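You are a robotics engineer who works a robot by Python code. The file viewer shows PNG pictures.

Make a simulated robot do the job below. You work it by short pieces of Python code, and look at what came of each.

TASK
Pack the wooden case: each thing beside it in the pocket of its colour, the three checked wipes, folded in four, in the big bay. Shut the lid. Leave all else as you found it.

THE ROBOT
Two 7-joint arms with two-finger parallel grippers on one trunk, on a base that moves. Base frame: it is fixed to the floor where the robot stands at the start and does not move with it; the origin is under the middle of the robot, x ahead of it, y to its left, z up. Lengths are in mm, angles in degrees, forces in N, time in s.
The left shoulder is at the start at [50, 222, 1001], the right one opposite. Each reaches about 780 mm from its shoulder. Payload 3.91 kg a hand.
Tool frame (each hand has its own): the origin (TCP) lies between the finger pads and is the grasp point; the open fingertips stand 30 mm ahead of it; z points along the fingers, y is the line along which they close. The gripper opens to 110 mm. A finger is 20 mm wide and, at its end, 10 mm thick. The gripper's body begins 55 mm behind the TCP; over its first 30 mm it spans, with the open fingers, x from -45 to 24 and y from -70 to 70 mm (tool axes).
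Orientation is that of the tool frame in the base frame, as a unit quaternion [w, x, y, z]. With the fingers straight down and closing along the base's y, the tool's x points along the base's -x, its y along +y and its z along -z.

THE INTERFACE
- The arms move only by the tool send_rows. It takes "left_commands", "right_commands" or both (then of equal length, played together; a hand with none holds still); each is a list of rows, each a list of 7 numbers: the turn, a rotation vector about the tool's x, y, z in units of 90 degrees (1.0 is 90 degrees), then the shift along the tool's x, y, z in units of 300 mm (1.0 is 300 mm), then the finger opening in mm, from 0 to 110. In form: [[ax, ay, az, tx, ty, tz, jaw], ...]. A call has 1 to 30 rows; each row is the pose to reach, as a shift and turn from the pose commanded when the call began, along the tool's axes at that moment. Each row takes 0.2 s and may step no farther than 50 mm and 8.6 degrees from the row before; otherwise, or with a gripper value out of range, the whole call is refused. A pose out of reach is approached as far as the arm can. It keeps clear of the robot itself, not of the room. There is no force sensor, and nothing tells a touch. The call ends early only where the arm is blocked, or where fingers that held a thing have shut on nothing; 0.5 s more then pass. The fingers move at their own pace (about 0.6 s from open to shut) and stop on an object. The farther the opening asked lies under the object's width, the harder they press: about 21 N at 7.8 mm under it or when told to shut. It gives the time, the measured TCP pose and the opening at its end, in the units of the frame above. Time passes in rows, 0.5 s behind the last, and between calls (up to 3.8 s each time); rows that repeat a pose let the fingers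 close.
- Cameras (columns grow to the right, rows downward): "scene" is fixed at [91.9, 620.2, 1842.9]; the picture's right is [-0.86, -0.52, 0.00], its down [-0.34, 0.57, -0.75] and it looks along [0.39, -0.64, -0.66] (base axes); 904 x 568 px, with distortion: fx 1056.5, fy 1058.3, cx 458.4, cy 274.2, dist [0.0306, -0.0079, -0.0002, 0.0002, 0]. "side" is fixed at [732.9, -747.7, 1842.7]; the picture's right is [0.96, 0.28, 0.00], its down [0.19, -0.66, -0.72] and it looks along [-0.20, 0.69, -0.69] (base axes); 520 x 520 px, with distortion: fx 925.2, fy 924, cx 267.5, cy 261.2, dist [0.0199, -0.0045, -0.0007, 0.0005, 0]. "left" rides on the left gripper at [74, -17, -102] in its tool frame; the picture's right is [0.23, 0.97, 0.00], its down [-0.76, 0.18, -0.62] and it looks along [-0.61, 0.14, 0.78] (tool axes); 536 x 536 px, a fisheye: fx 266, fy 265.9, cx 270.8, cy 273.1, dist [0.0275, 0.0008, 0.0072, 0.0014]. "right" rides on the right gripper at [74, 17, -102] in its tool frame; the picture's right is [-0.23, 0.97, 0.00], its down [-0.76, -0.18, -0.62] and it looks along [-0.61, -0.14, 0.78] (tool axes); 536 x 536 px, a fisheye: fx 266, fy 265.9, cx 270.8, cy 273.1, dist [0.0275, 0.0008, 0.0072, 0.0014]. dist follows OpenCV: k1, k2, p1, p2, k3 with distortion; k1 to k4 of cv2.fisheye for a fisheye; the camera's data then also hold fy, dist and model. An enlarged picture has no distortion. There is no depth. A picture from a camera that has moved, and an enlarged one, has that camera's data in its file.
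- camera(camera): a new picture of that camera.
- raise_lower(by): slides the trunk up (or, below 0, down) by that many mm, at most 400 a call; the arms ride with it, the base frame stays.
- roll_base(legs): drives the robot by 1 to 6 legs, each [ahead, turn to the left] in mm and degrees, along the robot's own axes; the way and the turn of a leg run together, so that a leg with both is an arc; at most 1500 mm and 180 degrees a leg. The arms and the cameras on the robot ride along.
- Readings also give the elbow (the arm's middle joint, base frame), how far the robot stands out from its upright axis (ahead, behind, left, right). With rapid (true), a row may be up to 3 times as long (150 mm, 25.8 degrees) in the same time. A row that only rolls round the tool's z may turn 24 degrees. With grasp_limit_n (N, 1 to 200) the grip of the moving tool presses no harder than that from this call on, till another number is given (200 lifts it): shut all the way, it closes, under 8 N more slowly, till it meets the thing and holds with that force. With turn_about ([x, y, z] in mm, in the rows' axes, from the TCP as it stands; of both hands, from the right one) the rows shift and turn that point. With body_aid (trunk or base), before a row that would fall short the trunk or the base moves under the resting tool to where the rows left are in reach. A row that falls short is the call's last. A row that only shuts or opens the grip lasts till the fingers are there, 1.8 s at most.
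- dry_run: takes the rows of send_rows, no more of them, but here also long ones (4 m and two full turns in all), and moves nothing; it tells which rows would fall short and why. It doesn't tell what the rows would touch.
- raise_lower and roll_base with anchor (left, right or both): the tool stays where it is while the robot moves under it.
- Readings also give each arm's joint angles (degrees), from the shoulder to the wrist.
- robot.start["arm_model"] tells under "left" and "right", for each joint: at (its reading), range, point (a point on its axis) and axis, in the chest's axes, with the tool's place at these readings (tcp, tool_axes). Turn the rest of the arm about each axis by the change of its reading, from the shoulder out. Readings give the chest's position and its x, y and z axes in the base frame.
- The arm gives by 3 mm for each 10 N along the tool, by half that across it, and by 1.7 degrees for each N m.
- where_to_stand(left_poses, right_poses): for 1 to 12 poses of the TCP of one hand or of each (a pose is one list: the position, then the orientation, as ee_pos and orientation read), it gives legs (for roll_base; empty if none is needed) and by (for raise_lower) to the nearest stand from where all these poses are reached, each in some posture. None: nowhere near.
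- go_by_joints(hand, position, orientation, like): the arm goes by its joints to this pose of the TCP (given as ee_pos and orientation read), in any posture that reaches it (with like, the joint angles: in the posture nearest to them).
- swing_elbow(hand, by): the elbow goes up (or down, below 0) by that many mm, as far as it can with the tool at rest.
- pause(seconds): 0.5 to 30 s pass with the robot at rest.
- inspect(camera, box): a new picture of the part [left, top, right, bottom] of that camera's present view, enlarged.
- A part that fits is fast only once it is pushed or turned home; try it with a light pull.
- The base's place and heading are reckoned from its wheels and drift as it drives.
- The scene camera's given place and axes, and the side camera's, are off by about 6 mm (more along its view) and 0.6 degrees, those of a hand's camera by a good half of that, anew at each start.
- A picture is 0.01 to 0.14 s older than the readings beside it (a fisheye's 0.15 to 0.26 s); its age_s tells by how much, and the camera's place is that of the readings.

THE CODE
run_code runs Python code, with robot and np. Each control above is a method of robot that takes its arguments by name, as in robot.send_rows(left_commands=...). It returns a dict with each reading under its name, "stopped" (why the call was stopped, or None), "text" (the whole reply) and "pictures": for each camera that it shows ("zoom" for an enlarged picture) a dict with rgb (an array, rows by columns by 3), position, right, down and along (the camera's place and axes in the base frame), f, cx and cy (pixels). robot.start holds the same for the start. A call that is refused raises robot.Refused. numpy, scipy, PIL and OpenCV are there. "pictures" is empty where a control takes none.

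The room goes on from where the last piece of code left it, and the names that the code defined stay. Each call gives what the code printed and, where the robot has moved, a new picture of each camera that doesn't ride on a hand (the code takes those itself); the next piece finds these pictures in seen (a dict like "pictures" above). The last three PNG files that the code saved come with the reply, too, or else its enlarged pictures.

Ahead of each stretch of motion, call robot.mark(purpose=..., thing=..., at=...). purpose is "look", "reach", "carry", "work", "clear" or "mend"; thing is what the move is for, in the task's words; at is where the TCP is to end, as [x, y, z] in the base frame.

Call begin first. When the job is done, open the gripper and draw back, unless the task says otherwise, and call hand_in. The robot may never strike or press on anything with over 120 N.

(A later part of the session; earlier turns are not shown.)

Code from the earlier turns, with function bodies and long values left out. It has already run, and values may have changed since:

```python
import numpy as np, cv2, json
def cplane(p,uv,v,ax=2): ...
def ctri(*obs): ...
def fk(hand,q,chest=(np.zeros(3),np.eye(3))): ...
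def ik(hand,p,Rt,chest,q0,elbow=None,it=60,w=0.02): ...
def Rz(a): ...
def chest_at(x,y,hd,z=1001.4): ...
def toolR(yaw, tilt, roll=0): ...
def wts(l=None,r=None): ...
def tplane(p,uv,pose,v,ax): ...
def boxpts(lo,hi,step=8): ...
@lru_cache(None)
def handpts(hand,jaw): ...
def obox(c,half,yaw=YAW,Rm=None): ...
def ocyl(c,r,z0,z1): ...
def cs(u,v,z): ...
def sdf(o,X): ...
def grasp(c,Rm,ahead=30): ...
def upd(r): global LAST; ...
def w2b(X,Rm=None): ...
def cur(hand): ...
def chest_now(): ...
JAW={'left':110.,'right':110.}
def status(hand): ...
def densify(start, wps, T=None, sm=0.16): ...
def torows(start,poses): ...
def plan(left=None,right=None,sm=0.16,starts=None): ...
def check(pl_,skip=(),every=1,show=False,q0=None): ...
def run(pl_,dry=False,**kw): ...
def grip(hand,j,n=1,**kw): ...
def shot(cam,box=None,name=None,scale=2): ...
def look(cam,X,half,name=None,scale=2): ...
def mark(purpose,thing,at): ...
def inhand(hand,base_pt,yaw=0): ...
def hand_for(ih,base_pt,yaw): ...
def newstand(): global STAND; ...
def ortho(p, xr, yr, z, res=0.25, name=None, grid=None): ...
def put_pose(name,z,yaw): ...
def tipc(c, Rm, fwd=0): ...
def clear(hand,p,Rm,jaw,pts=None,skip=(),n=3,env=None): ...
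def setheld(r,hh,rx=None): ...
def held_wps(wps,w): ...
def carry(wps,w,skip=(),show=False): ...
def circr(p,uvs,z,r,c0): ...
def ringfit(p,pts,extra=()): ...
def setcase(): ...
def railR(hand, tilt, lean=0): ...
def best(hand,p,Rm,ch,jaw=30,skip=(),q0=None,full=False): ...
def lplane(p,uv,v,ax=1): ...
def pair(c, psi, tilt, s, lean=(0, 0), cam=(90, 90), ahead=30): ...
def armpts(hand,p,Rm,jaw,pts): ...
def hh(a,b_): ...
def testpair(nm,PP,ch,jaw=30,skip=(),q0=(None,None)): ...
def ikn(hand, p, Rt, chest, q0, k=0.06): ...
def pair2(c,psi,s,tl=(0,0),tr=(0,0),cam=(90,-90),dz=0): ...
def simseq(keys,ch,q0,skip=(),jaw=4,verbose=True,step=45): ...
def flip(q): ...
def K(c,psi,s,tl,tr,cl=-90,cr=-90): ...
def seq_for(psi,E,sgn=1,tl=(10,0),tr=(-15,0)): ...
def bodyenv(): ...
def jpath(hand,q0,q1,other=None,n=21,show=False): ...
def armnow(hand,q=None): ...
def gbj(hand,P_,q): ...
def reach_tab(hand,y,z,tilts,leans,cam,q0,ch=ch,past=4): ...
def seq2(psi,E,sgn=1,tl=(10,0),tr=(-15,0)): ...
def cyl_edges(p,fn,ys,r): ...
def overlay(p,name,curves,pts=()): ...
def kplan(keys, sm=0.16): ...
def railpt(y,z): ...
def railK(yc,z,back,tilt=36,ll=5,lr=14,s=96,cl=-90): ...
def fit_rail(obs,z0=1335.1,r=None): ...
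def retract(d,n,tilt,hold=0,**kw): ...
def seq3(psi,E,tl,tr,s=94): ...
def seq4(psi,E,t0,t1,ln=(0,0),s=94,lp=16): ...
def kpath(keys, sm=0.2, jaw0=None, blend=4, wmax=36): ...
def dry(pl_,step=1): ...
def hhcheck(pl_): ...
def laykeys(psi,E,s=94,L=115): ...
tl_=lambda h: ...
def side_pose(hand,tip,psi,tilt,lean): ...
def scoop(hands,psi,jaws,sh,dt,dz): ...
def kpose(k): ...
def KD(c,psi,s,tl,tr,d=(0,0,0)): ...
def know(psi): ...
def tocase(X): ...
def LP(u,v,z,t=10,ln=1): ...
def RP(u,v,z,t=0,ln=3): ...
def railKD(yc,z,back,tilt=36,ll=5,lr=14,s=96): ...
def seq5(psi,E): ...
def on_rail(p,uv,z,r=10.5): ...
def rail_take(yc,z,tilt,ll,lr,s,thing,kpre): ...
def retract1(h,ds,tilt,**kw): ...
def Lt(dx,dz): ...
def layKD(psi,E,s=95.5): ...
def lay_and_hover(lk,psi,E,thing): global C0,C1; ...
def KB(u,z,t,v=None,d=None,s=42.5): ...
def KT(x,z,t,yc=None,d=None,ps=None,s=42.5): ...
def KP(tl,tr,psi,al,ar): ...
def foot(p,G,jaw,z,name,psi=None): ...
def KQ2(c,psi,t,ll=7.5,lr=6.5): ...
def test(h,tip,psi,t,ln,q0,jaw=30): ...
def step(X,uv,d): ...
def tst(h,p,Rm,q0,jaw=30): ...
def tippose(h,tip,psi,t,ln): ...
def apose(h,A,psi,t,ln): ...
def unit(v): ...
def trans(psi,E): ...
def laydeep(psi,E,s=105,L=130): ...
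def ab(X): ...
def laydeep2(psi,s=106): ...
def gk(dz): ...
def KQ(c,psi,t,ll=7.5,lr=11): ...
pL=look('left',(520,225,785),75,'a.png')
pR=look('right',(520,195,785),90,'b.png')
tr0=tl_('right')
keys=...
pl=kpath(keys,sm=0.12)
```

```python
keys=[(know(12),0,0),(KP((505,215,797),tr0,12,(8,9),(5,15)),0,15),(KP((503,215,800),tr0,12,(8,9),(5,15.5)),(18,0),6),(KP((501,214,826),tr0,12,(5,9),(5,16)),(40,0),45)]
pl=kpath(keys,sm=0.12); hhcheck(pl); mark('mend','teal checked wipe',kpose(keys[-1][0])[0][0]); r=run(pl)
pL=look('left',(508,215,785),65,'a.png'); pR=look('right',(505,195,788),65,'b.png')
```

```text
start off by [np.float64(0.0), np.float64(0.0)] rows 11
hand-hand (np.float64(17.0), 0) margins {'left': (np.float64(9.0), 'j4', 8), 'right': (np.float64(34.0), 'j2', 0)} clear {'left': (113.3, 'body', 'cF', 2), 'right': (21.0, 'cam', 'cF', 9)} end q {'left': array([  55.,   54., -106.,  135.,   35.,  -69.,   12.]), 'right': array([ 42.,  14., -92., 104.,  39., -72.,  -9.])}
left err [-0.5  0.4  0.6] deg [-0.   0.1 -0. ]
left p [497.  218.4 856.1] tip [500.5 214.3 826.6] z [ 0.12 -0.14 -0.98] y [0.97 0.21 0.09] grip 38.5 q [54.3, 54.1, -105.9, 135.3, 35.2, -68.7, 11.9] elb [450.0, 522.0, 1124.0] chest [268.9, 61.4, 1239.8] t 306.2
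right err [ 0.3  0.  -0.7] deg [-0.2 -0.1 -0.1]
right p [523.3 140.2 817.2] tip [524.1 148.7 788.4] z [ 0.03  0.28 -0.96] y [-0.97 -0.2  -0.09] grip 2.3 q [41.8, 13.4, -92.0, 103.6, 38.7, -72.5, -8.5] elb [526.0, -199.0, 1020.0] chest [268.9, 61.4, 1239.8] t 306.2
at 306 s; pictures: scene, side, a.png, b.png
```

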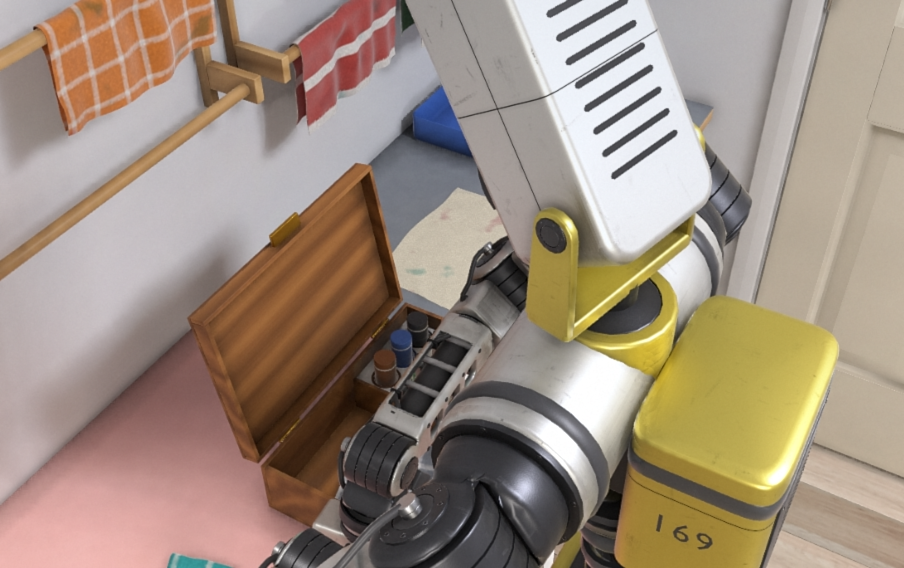

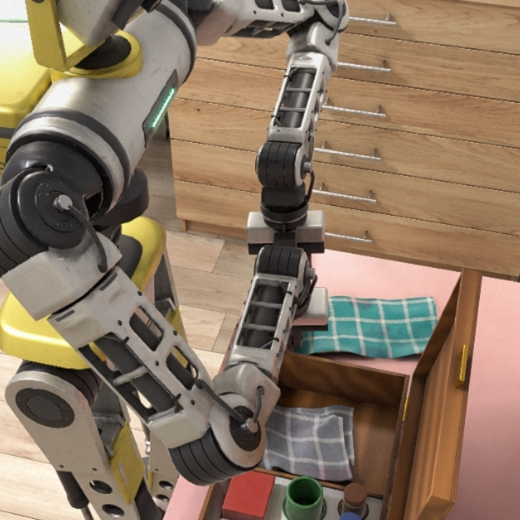

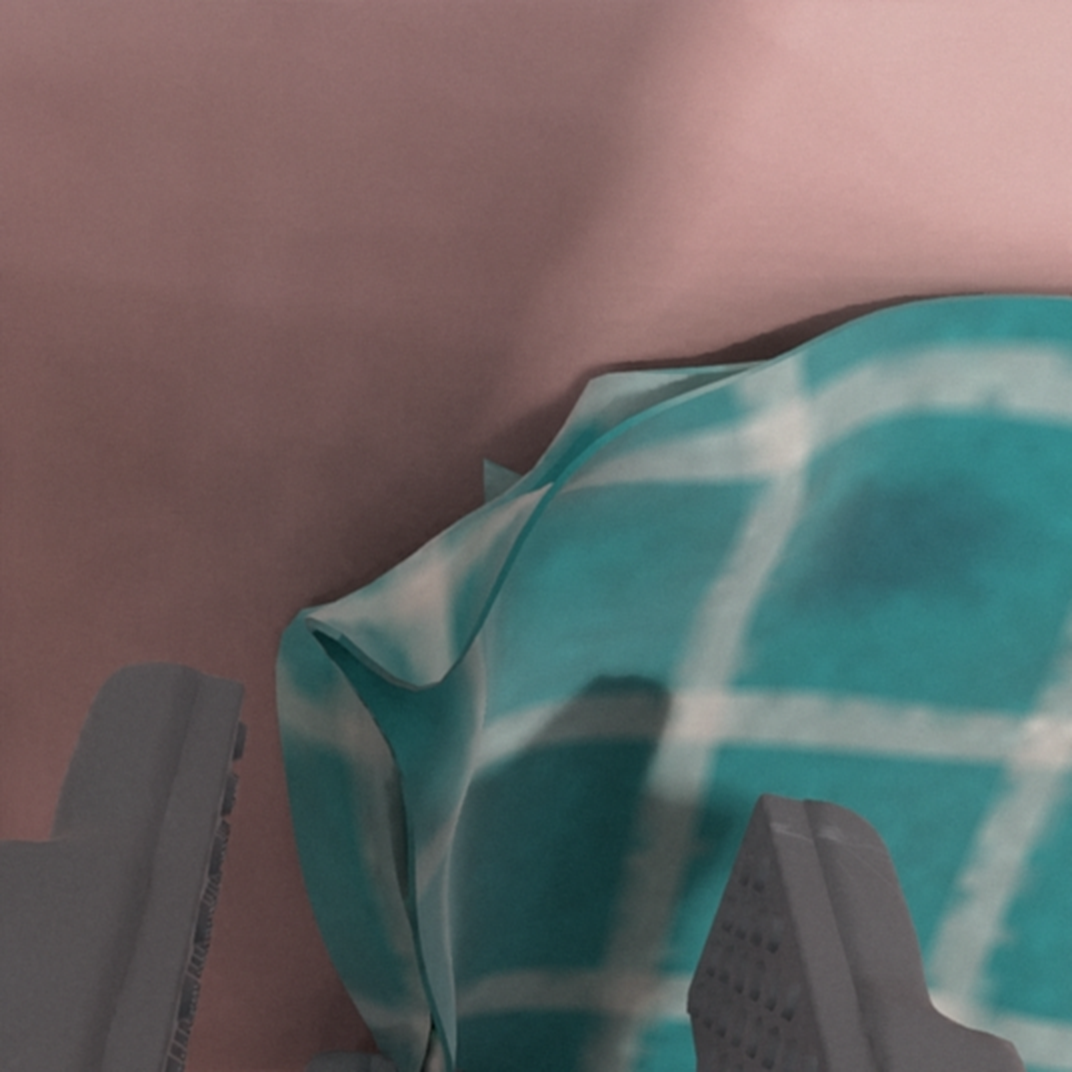

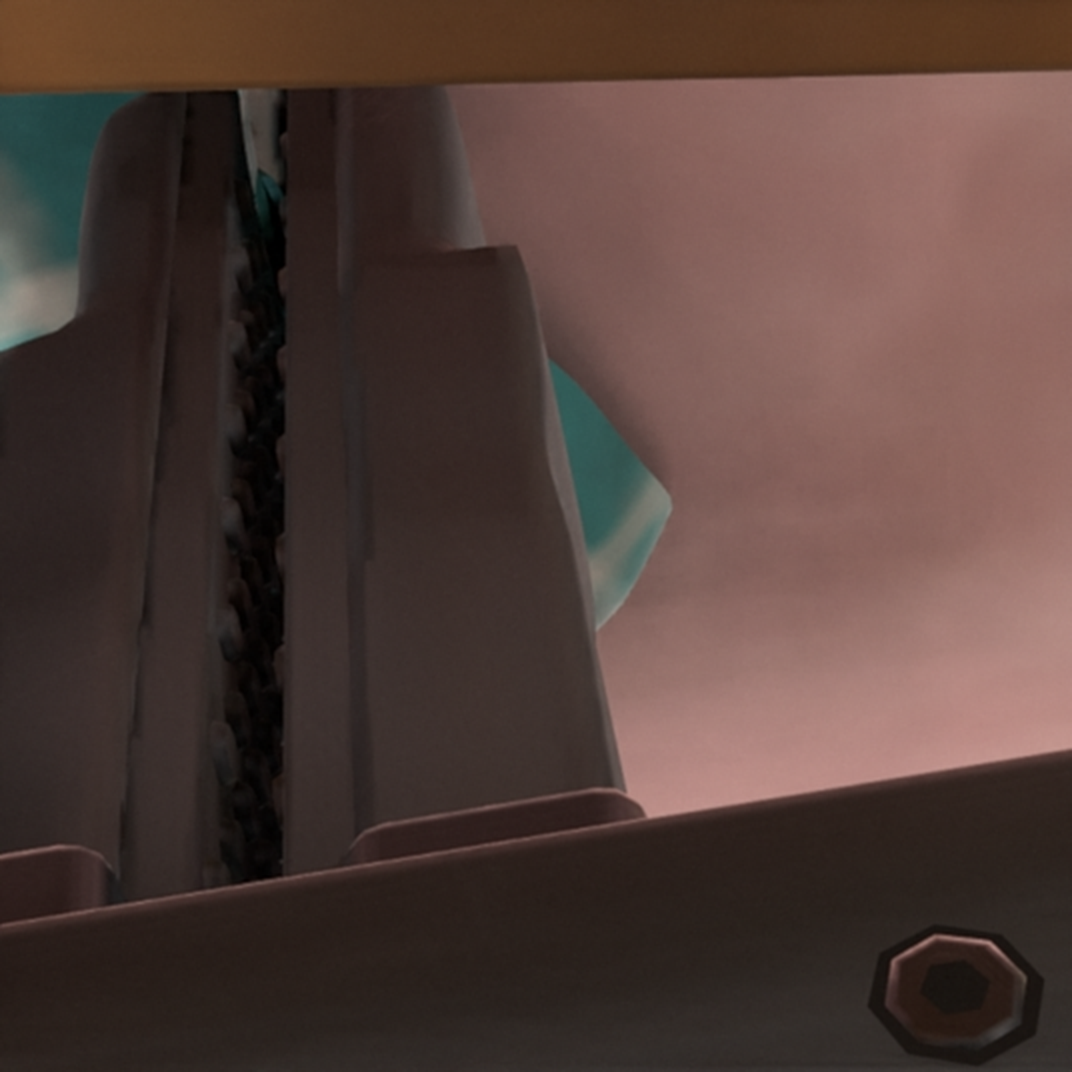

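```python
PSI=16; ax_=Rz(PSI)@[1,0,0]
for uv in ((300,612),(277,680),(300,880),(385,1060),(485,460),(590,378)): print(uv,[cplane(pL,uv,z).round(0)[:2] for z in (779,783,788)])
for uv in ((310,625),(435,686),(410,850),(555,485)): print('top',uv,[cplane(pL,uv,z).round(0)[:2] for z in (795,805,815)])
print(ctri((pL,(283,640)),(pR,(670,500))))
GL=np.array([506.5,210,780.]); foot(pL,GL,40,781,'a.png')
tr0=tl_('right')
for ll in (7,9,11):
    pl=kpath([(know(PSI),(40,0),0),(KP(GL+[0,0,20],tr0,PSI,(2.6,ll),(5,16)),(40,0),45),(KP(GL,tr0,PSI,(2.6,ll),(5,16)),(40,0),30)],sm=0.12,blend=2); hhcheck(pl)
```

```text
(300, 612) [array([491., 200.]), array([490., 203.]), array([489., 206.])]
(277, 680) [array([491., 192.]), array([491., 195.]), array([489., 198.])]
(300, 880) [array([503., 169.]), array([502., 172.]), array([500., 176.])]
(385, 1060) [array([523., 146.]), array([521., 150.]), array([519., 154.])]
(485, 460) [array([501., 222.]), array([500., 224.]), array([498., 226.])]
(590, 378) [array([506., 233.]), array([505., 234.]), array([503., 236.])]
top (310, 625) [array([489., 209.]), array([486., 215.]), array([484., 221.])]
top (435, 686) [array([501., 208.]), array([498., 214.]), array([495., 220.])]
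top (410, 850) [array([507., 189.]), array([503., 197.]), array([500., 204.])]
top (555, 485) [array([503., 230.]), array([499., 235.]), array([496., 239.])]
(array([490.3, 198.5, 781.7]), [0.5, 0.5])
start off by [np.float64(0.0), np.float64(0.0)] rows 9
hand-hand (np.float64(13.0), 4) margins {'left': (np.float64(10.0), 'j4', 0), 'right': (np.float64(36.0), 'j2', 0)} clear {'left': (100.6, 'body', 'cF', 7), 'right': (17.3, 'body', 'cF', 4)} end q {'left': array([  51.,   49., -106.,  125.,   35.,  -66.,   14.]), 'right': array([ 43.,  14., -93., 103.,  41., -71., -13.])}
start off by [np.float64(0.0), np.float64(0.0)] rows 9
hand-hand (np.float64(16.0), 4) margins {'left': (np.float64(10.0), 'j4', 0), 'right': (np.float64(36.0), 'j2', 0)} clear {'left': (104.1, 'body', 'cF', 7), 'right': (17.3, 'body', 'cF', 4)} end q {'left': array([  50.,   50., -106.,  126.,   34.,  -63.,   14.]), 'right': array([ 43.,  14., -93., 103.,  41., -71., -13.])}
start off by [np.float64(0.0), np.float64(0.0)] rows 9
hand-hand (np.float64(20.0), 4) margins {'left': (np.float64(10.0), 'j4', 0), 'right': (np.float64(36.0), 'j2', 0)} clear {'left': (107.5, 'body', 'cF', 7), 'right': (17.3, 'body', 'cF', 4)} end q {'left': array([  50.,   52., -106.,  126.,   33.,  -60.,   13.]), 'right': array([ 43.,  14., -93., 103.,  41., -71., -13.])}
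at 306 s; pictures: a.png
```

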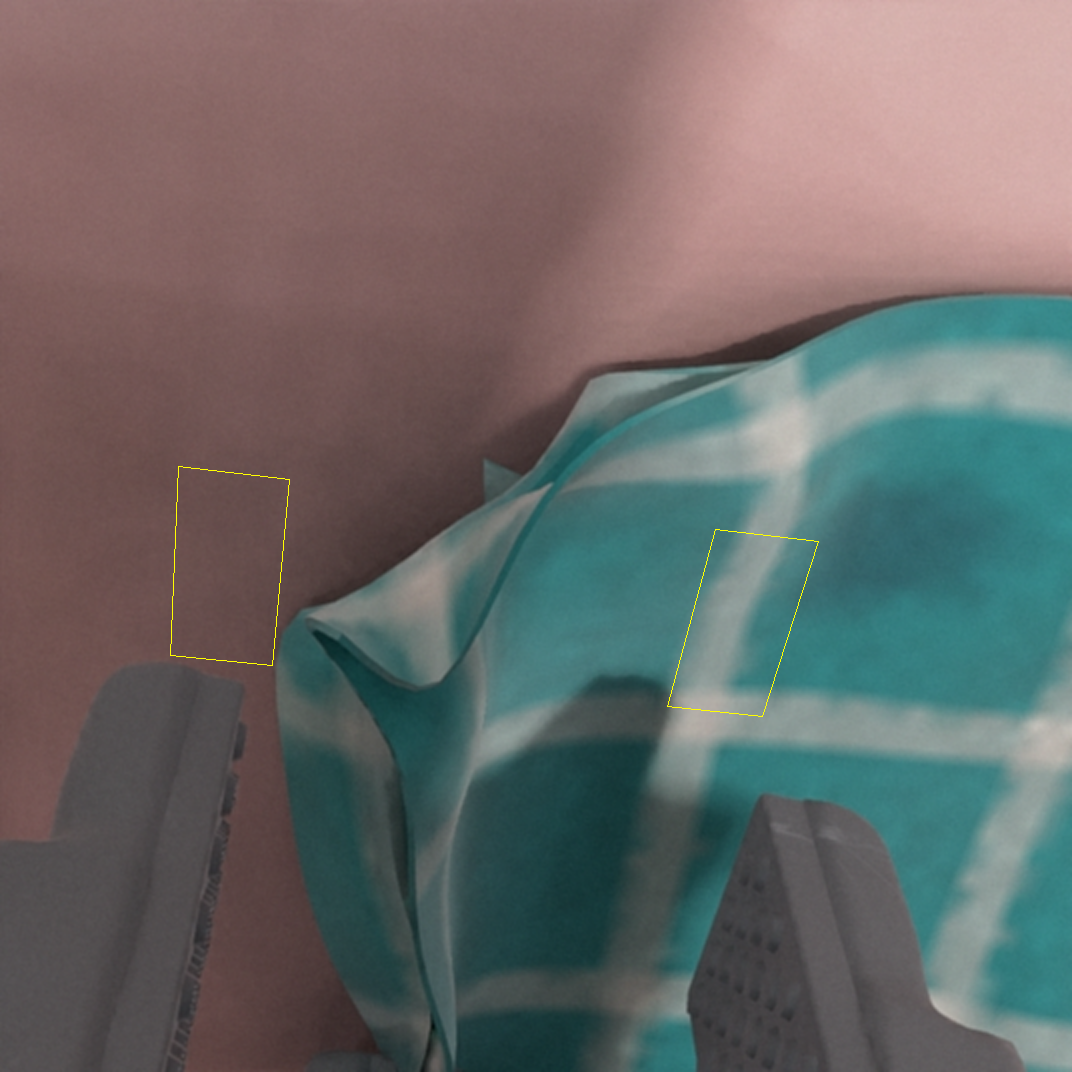

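```python
GL=np.array([502.7,203.8,780.4])
pl=kpath([(know(PSI),(40,0),0),(KP(GL+[-1.5,3,32],tr0,PSI,(3.2,11),(5,16)),(40,0),40),(KP(GL+[-1,0,10],tr0,PSI,(3.2,11.5),(5,16)),(38,0),35),(KP(GL,tr0,PSI,(3.2,11.5),(5,16)),(37,0),25)],sm=0.12,blend=2); hhcheck(pl)
mark('mend','teal checked wipe',GL+[0,0,30]); r=run((dict(left=pl[0]['left']),dict(left=pl[1]['left'])))
pL=look('left',tl_('left'),70,'a.png'); status('right')
```

```text
start off by [np.float64(0.0), np.float64(0.0)] rows 9
hand-hand (np.float64(16.0), 5) margins {'left': (np.float64(9.0), 'j4', 0), 'right': (np.float64(36.0), 'j2', 0)} clear {'left': (102.3, 'body', 'cF', 8), 'right': (17.3, 'body', 'cF', 3)} end q {'left': array([  49.,   51., -106.,  126.,   31.,  -61.,   15.]), 'right': array([ 43.,  14., -93., 103.,  41., -71., -13.])}
left err [-0.5  0.3  2.7] deg [0.  0.1 0. ]
left p [498.9 209.4 812.5] tip [502.1 204.1 783.1] z [ 0.11 -0.18 -0.98] y [0.96 0.28 0.05] grip 38.3 q [49.7, 51.0, -106.9, 126.8, 31.7, -61.1, 15.3] elb [450.1, 511.0, 1105.0] chest [268.6, 61.5, 1240.5] t 308.2
right p [523.1 140.4 817.3] tip [523.9 148.9 788.5] z [ 0.03  0.28 -0.96] y [-0.97 -0.2  -0.09] grip 2.3 q [41.8, 13.4, -92.1, 103.5, 38.7, -72.4, -8.5] elb [526.0, -199.0, 1021.0] chest [268.6, 61.5, 1240.5] t 308.2
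at 308 s; pictures: scene, side, a.png
```

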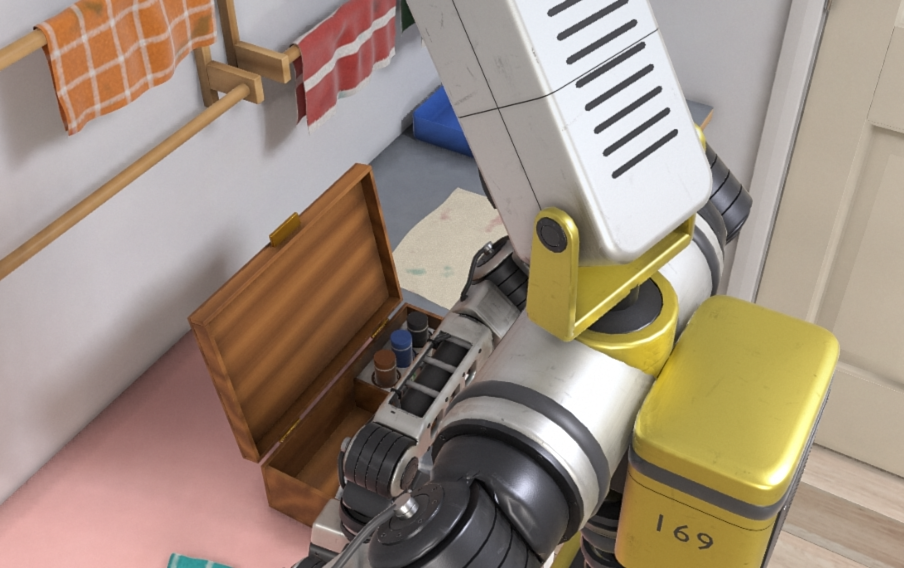

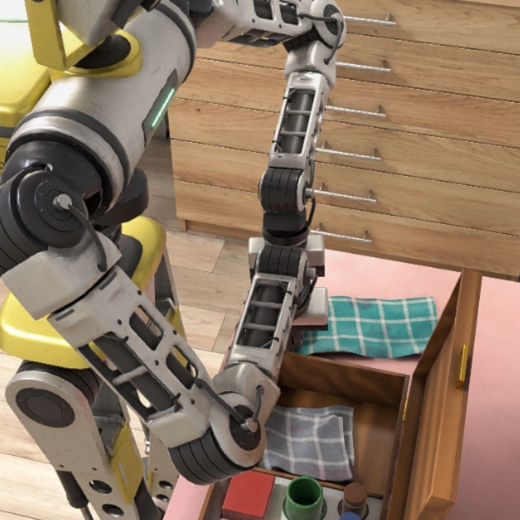

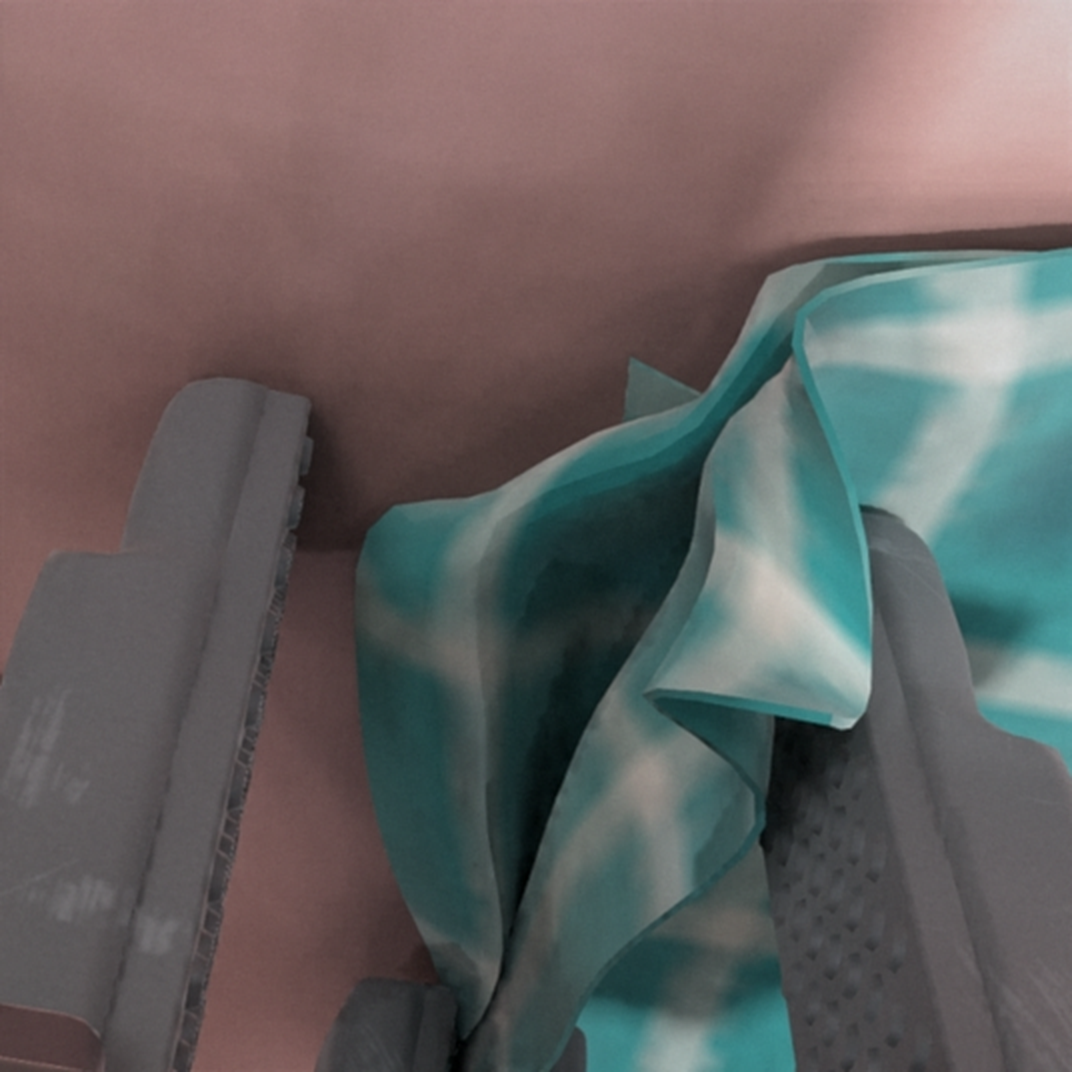

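```python
t0=tl_('left'); k=know(PSI); tl,ll=k[5],k[6]; inner=t0+ax_*19
def sc_pose(j,dpsi,dt,dz=0):
    a=Rz(PSI+dpsi)@[1,0,0]; return side_pose('left',inner-a*j/2+[0,0,dz],PSI+dpsi,tl+dt,ll+0.5)+(float(j),)
S0={'left':cur('left')+(JAW['left'],)}; rows=[sc_pose(36,4,0.2),sc_pose(31,7,0.6),sc_pose(26,7,1.2),sc_pose(21,7,2)]
full=rows+[sc_pose(14,6,2.5),sc_pose(12,5,2.5)]
hhcheck((S0,{'left':full,'right':[cur('right')+(0.,)]*len(full)}))
r=run((S0,{'left':rows})); pL=look('left',tl_('left'),70,'a.png')
```

```text
hand-hand (np.float64(11.0), 1) margins {'left': (np.float64(17.0), 'j4', 0), 'right': (np.float64(36.0), 'j2', 0)} clear {'left': (100.5, 'body', 'cF', 1), 'right': (20.6, 'cam', 'cF', 0)} end q {'left': array([  48.,   51., -105.,  127.,   28.,  -62.,   21.]), 'right': array([ 42.,  13., -92., 104.,  39., -72.,  -8.])}
left err [-5.2 -0.1  0.1] deg [ 0.1  0.7 -0.4]
left p [500.6 209.9 812.5] tip [505.1 205.2 783.2] z [ 0.15 -0.16 -0.98] y [0.92 0.38 0.08] grip 20.5 q [47.0, 50.9, -105.0, 127.4, 27.6, -63.5, 22.6] elb [444.0, 511.0, 1098.0] chest [267.9, 61.3, 1240.3] t 309.4
at 309 s; pictures: scene, side, a.png
```

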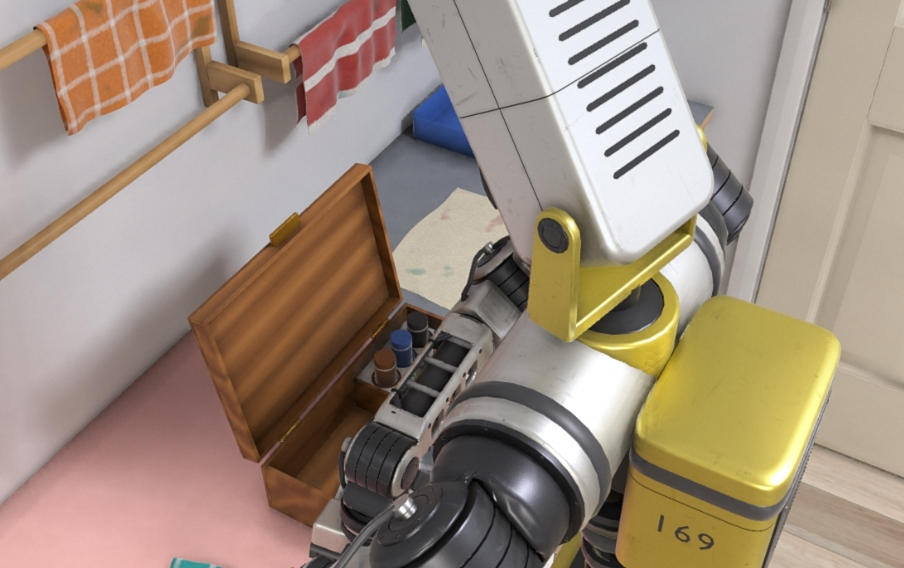

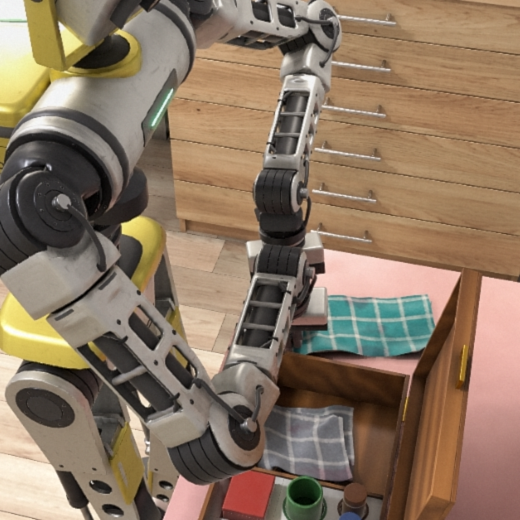

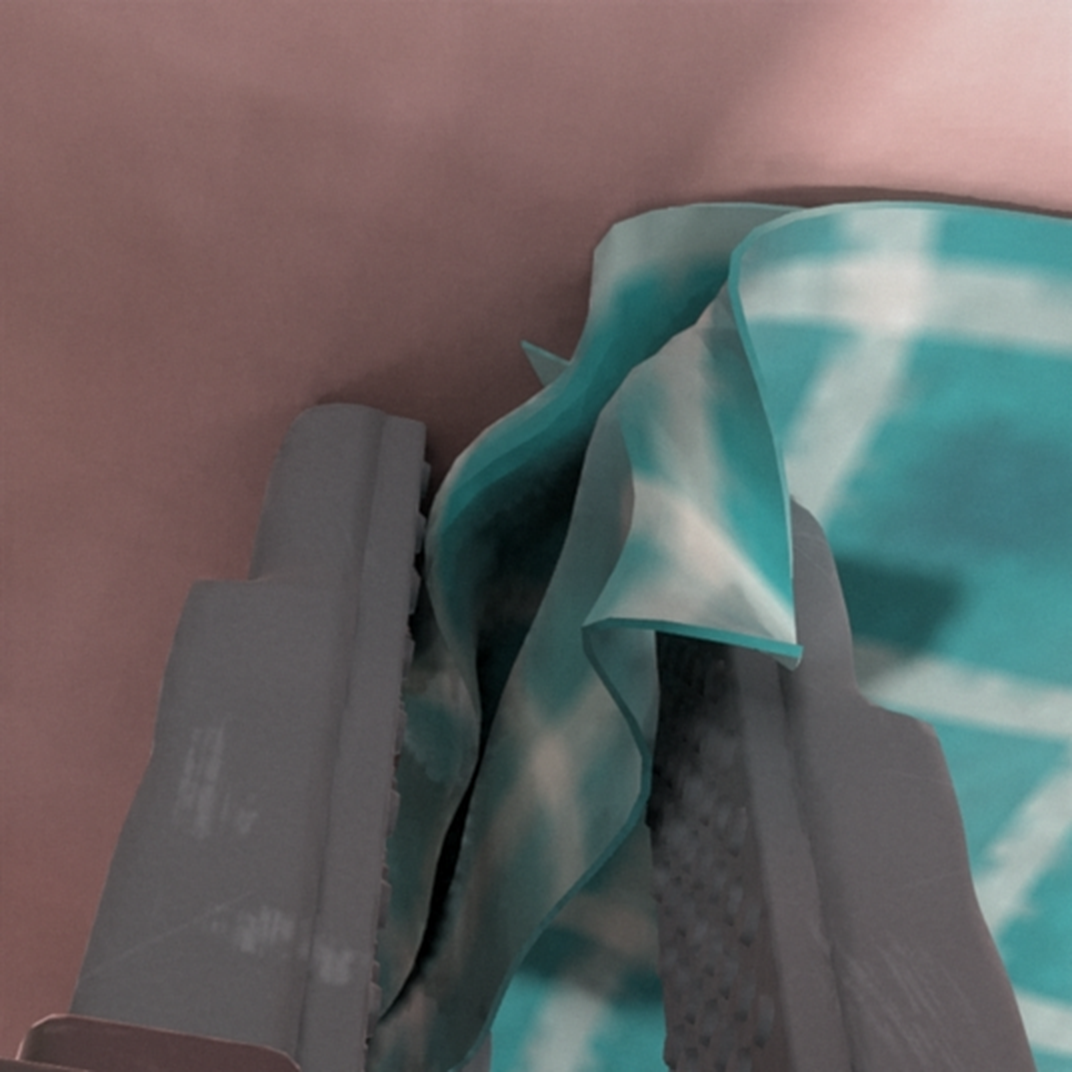

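```python
r=run(scoop(['left'],PSI+7,(16,12,0,0),(1.5,2.5,4,4),(0.3,0.5,0.5,0.5),(0.6,1.0,1.5,1.8))); pL=look('left',tl_('left'),70,'a.png')
```

```text
left err [ 7.  -0.3 -1.3] deg [-0.2 -1.2  0.3]
left p [511.  211.1 813. ] tip [516.4 206.4 783.8] z [ 0.18 -0.16 -0.97] y [0.92 0.39 0.1 ] grip 2.9 q [47.2, 51.0, -104.5, 126.9, 26.6, -63.2, 22.6] elb [444.0, 511.0, 1099.0] chest [268.8, 61.3, 1240.2] t 310.4
at 310 s; pictures: scene, side, a.png
```

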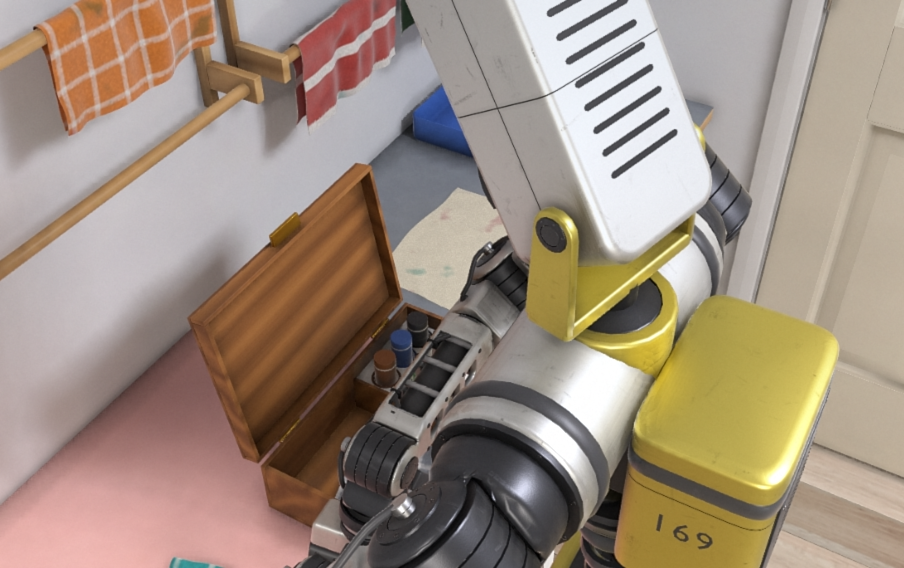

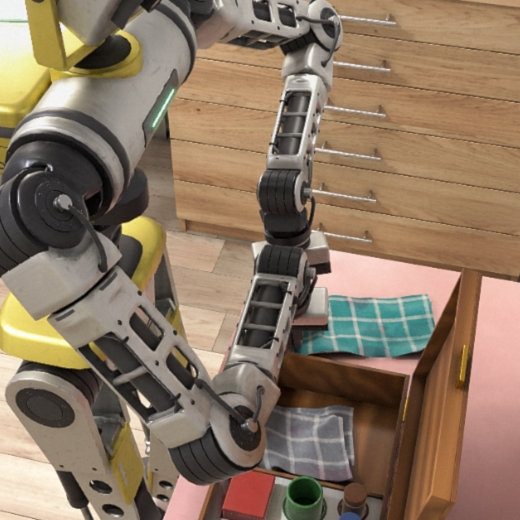

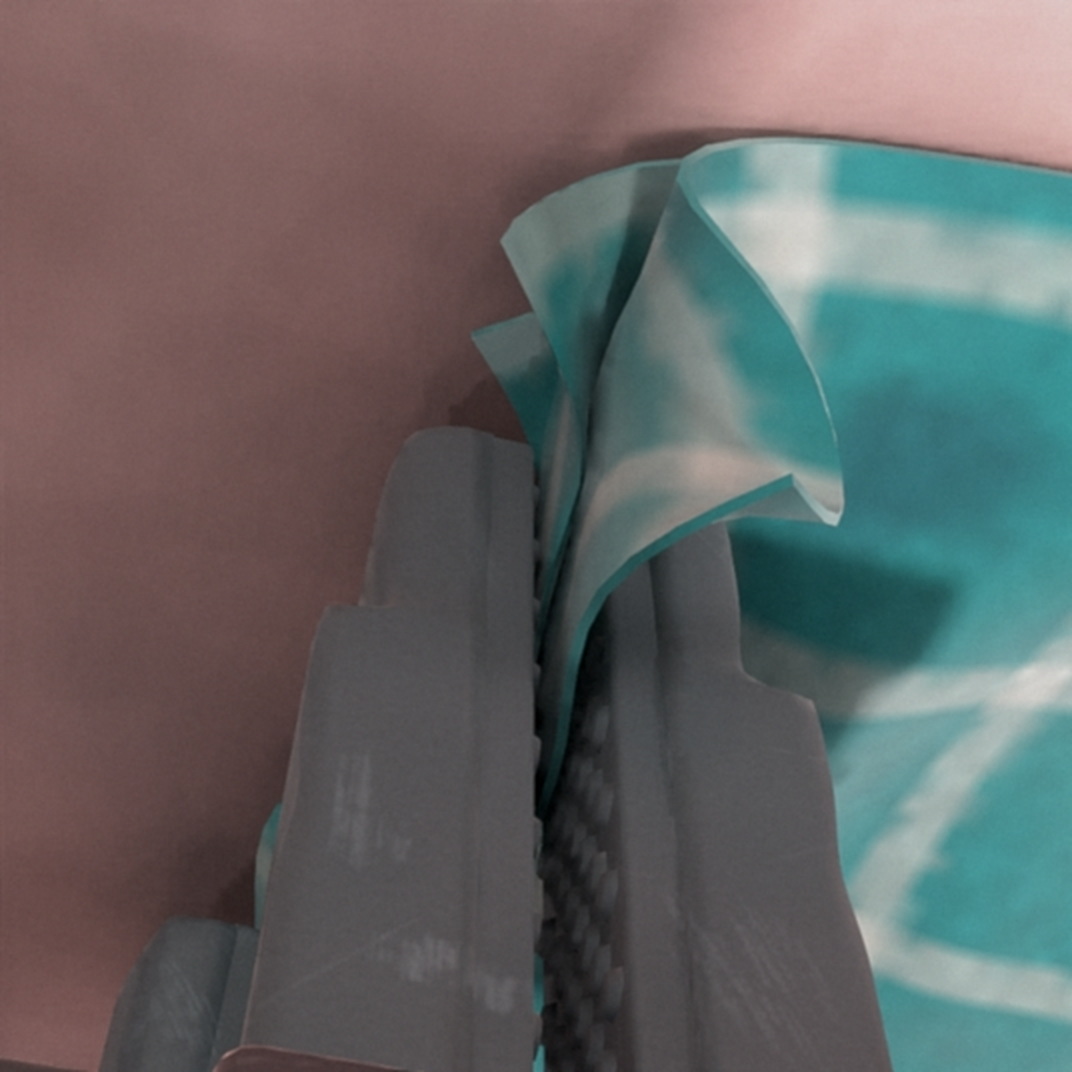

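```python
k0=know(19); print(k0.round(1))
keys=[(k0,0,0),(KP((519,210,800),(527,151,806),18,(7,11),(5,15)),0,50),(KP((535,220,835),(542,158,845),16,(6,10),(5,14)),0,90),(KP((560,230,856),(572,166,874),14,(5,11),(6,13)),0,90)]
pl=kpath(keys,sm=0.16); hhcheck(pl); mark('mend','teal checked wipe',kpose(keys[-1][0])[0][0]); r=run(pl)
pL=look('left',(620,245,810),120,'a.png'); pR=look('right',(620,190,810),120,'b.png')
```

```text
[520.2 177.7 786.3  19.   28.4   6.9  11.8   7.   15.1  90.  -90.    5.4   1.9  -2.4]
start off by [np.float64(0.0), np.float64(0.0)] rows 9
hand-hand (np.float64(12.0), 0) margins {'left': (np.float64(12.0), 'j4', 4), 'right': (np.float64(31.0), 'j6', 7)} clear {'left': (103.9, 'body', 'cL', 0), 'right': (22.1, 'body', 'cF', 0)} end q {'left': array([  62.,   58., -101.,  131.,   50.,  -64.,    3.]), 'right': array([ 53.,   9., -85., 104.,  50., -84., -11.])}
left err [-0.9 -1.6 -0.9] deg [ 0.  0. -0.]
left p [555.3 233.4 884.4] tip [559.1 228.5 855.1] z [ 0.13 -0.16 -0.98] y [0.97 0.24 0.09] grip 2.7 q [63.3, 57.3, -102.1, 131.2, 49.4, -64.3, 3.8] elb [455.0, 532.0, 1156.0] chest [269.0, 61.3, 1239.3] t 312.6
right err [-0.5  0.9  0.6] deg [0.3 0.2 0.2]
right p [570.2 159.6 903.7] tip [571.4 167.1 874.7] z [ 0.04  0.25 -0.97] y [-0.96 -0.24 -0.1 ] grip 2.3 q [53.3, 8.6, -85.3, 104.4, 51.0, -83.1, -10.8] elb [569.0, -172.0, 1063.0] chest [269.0, 61.3, 1239.3] t 312.6
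at 313 s; pictures: scene, side, a.png, b.png
```

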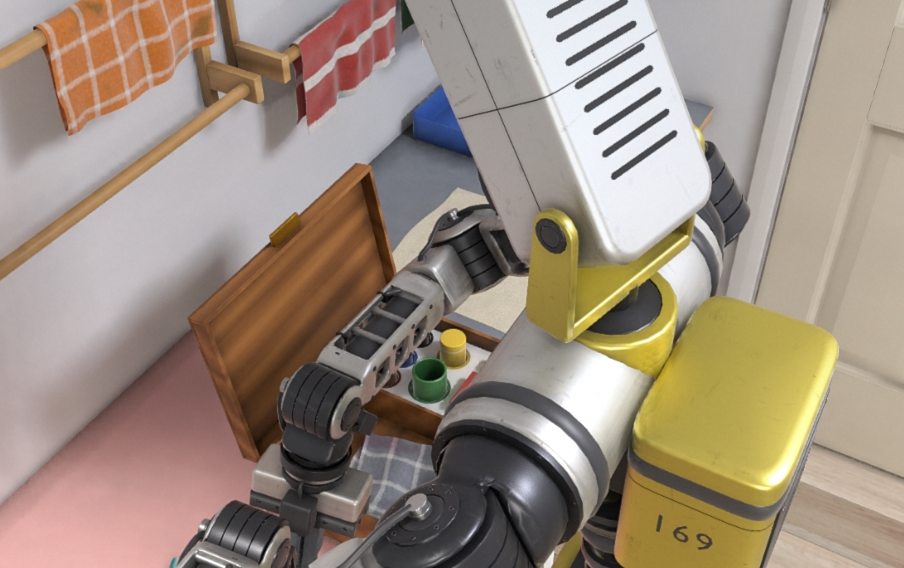

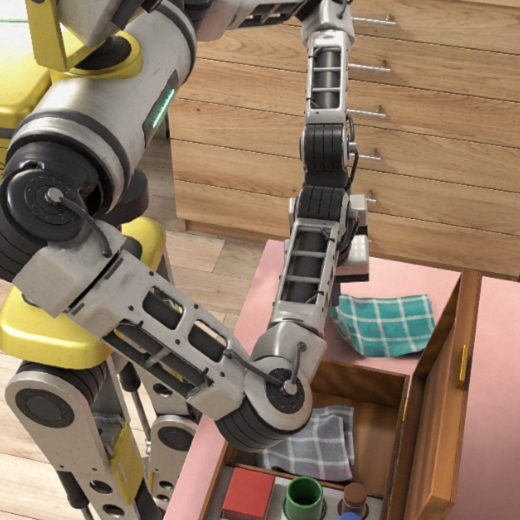

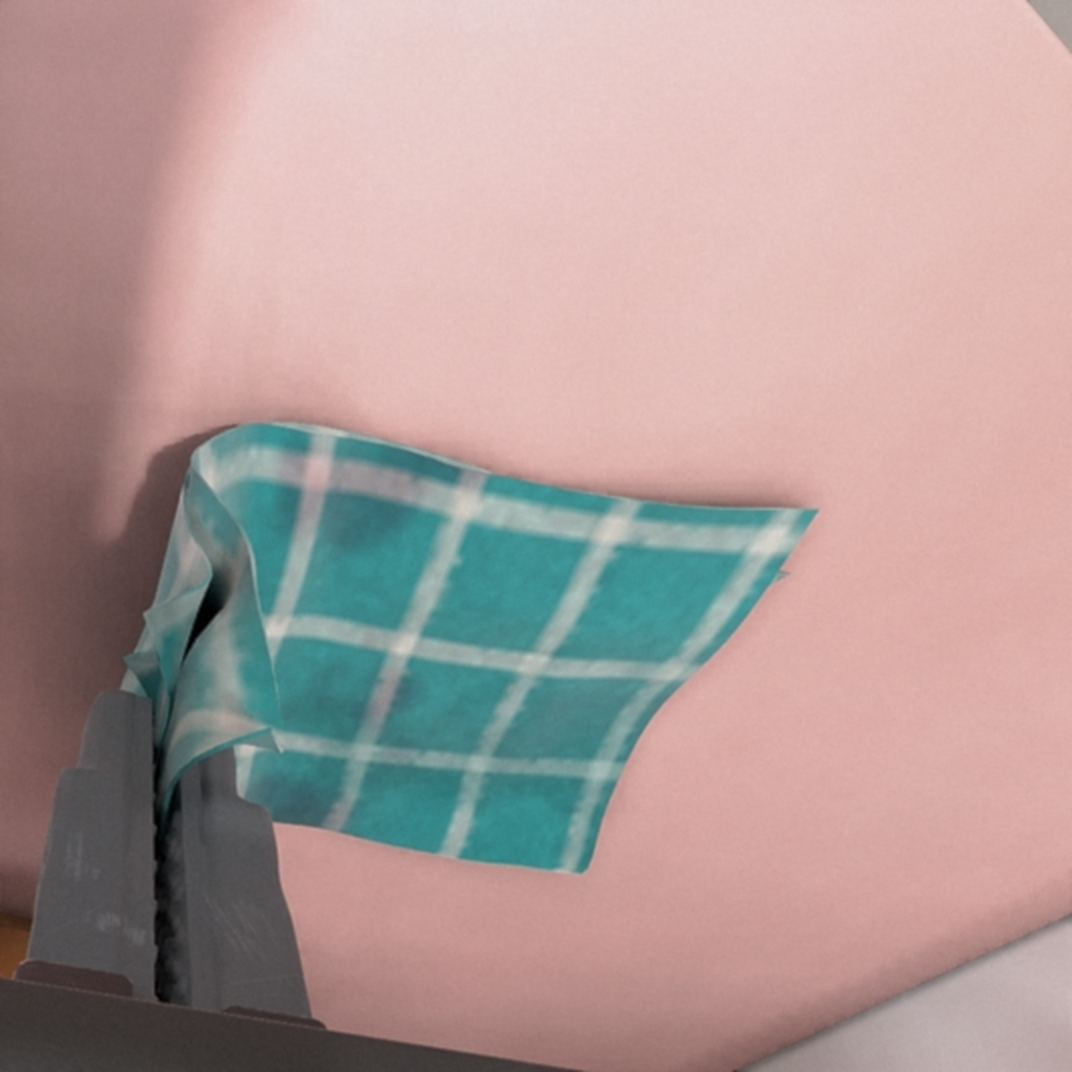

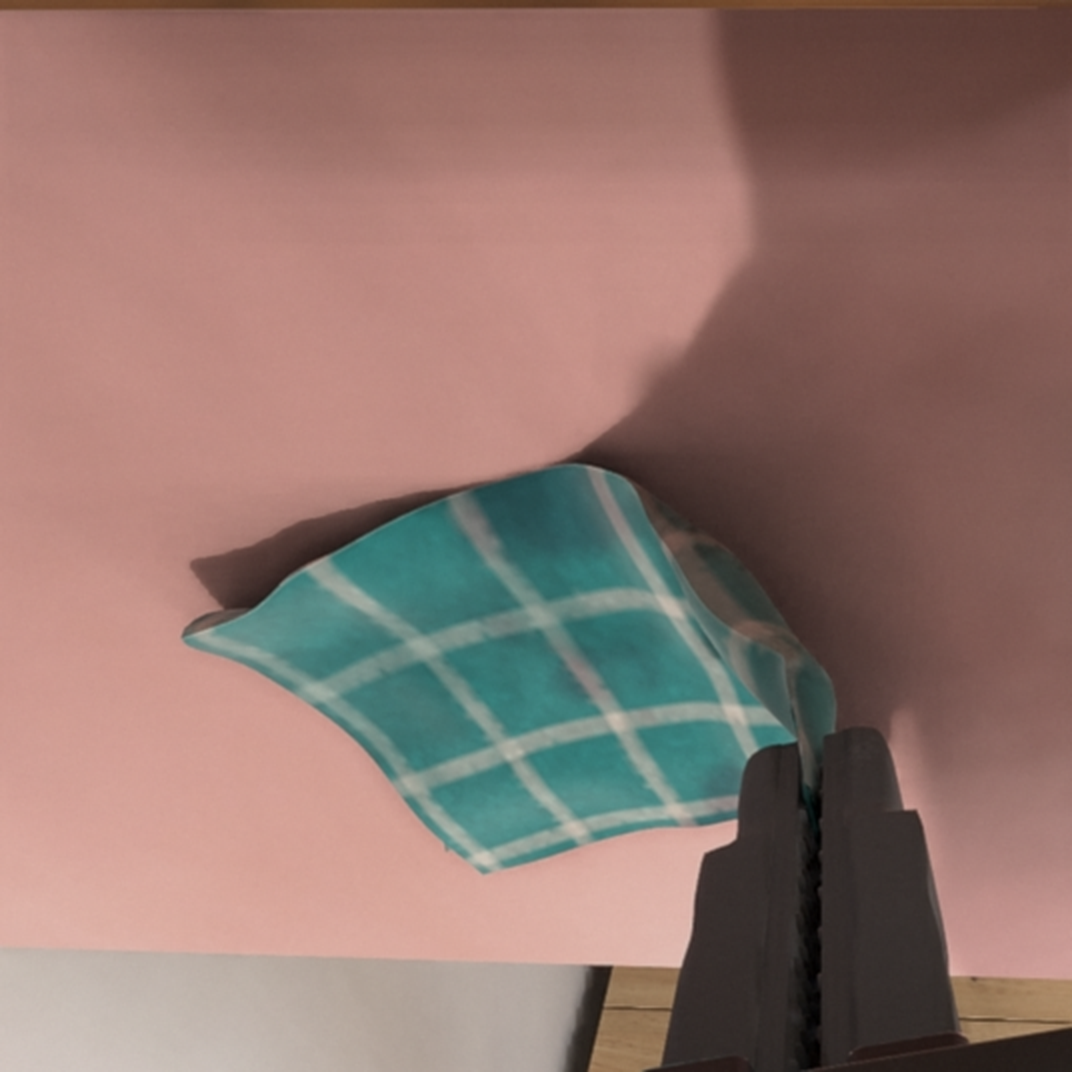

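```python
for nm,a1,b1 in (('far left',(818,510),(484,874)),('bottom tip',(788,574),(446,848)),('far fold',(587,872),(185,637)),('r1 s6',(682,672),(412,783)),('r1 s5',(603,770),(317,690)),('r2 s7',(607,530),(577,828)),('r2 s5',(480,765),(422,643)),('r3 s7',(463,505),(672,808)),('r3 s5',(360,755),(540,613)),('r2 fold',(452,856),(312,568)),('r3 fold',(335,828),(455,497))):
    print(nm,ctri((pL,a1),(pR,b1)))
print('mid L',cplane(pL,(318,470),781).round(1),'mid R',cplane(pR,(595,468),783).round(1))
```

```text
far left (array([699.9, 307.3, 786.4]), [0.9, 0.9])
bottom tip (array([709.7, 293.9, 786.2]), [0.6, 0.6])
far fold (array([740.6, 198.3, 799.6]), [0.1, 0.1])
r1 s6 (array([710.6, 262.3, 786.3]), [0.2, 0.2])
r1 s5 (array([724.7, 225.8, 784.7]), [0.7, 0.7])
r2 s7 (array([659.8, 281.7, 784.6]), [1.1, 1.1])
r2 s5 (array([688.7, 209.8, 782.4]), [0.3, 0.3])
r3 s7 (array([625. , 270.9, 783.3]), [1.6, 1.6])
r3 s5 (array([651.4, 197.7, 783.2]), [0.9, 0.9])
r2 fold (array([700.9, 180.6, 793.2]), [1.0, 1.0])
r3 fold (array([664.5, 167.1, 782.6]), [0.6, 0.6])
mid L [588.6 261.9 781. ] mid R [629.4 159.  783. ]
at 313 s; pictures: none, as the robot has not moved
```

```python
def foldkeys(ps,tr,lr,tl,ll): return [(know(14),0,0),(KP((600,239,861),(625,178,881),(14+ps)/2+1,((5+tl)/2,(11+ll)/2+1),((6+tr)/2,(13+lr)/2)),0,110),(KP((638,247.5,843),(678,191,859),ps+1,(tl+1,ll-1),(tr-2,lr+1)),0,110),
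      (KP((659,252,818),(703,197,826),ps,(tl,ll),(tr,lr)),0,90),(KP((665,253,804),(710,198,806),ps,(tl,ll),(tr,lr)),0,55)]
for a in ((6,18,6,2,22),(10,20,4,4,22),(8,20,5,6,24)):
    pl=kpath(foldkeys(*a)); print(a); hhcheck(pl)
```

```text
start off by [np.float64(0.0), np.float64(0.0)] rows 13
(6, 18, 6, 2, 22)
hand-hand (np.float64(17.0), 8) margins {'left': (np.float64(14.0), 'j4', 0), 'right': (np.float64(18.0), 'j2', 9)} clear {'left': (144.0, 'fing', 'cL', 0), 'right': (24.8, 'cam', 'lidL', 12)} end q {'left': array([  64.,   53., -100.,   98.,   82.,  -43.,  -43.]), 'right': array([ 55.,  -5., -89.,  67.,  40., -70., -16.])}
start off by [np.float64(0.0), np.float64(0.0)] rows 13
(10, 20, 4, 4, 22)
hand-hand (np.float64(16.0), 7) margins {'left': (np.float64(14.0), 'j4', 0), 'right': (np.float64(18.0), 'j2', 9)} clear {'left': (144.0, 'fing', 'cL', 0), 'right': (23.2, 'cam', 'lidL', 12)} end q {'left': array([  63.,   54., -101.,  101.,   76.,  -41.,  -34.]), 'right': array([ 55.,  -5., -90.,  68.,  38., -70., -17.])}
start off by [np.float64(0.0), np.float64(0.0)] rows 13
(8, 20, 5, 6, 24)
hand-hand (np.float64(19.0), 0) margins {'left': (np.float64(14.0), 'j4', 0), 'right': (np.float64(18.0), 'j2', 9)} clear {'left': (144.0, 'fing', 'cL', 0), 'right': (25.6, 'cam', 'lidL', 11)} end q {'left': array([  63.,   55., -102.,  101.,   76.,  -38.,  -38.]), 'right': array([ 55.,  -5., -90.,  69.,  38., -70., -16.])}
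at 313 s; pictures: none, as the robot has not moved
```

```python
keys=foldkeys(10,20,4,4,22); pl=kpath(keys); mark('work','teal checked wipe',kpose(keys[-1][0])[0][0]); r=run(pl); print(r['stopped'])
pL=look('left',(660,250,795),110,'a.png'); pR=look('right',(680,205,795),110,'b.png')
```

```text
start off by [np.float64(0.0), np.float64(0.0)] rows 13
left err [2.9 0.2 0.5] deg [-0.1 -0.3  0.4]
left p [664.  264.  832.2] tip [668.1 253.2 804.5] z [ 0.14 -0.36 -0.92] y [0.98 0.18 0.07] grip 3.1 q [61.8, 54.0, -99.0, 100.9, 75.1, -41.8, -34.3] elb [465.0, 522.0, 1146.0] chest [268.9, 61.4, 1239.3] t 315.3
right err [-3.4  1.8  1.3] deg [0.4 0.9 0.3]
right p [696.9 196.  835.4] tip [706.2 200.1 807.2] z [ 0.31  0.14 -0.94] y [-0.93 -0.17 -0.33] grip 2.5 q [54.8, -5.1, -89.5, 68.7, 38.6, -70.2, -18.2] elb [567.0, -101.0, 1070.0] chest [268.9, 61.4, 1239.3] t 315.3
None
at 315 s; pictures: scene, side, a.png, b.png
```

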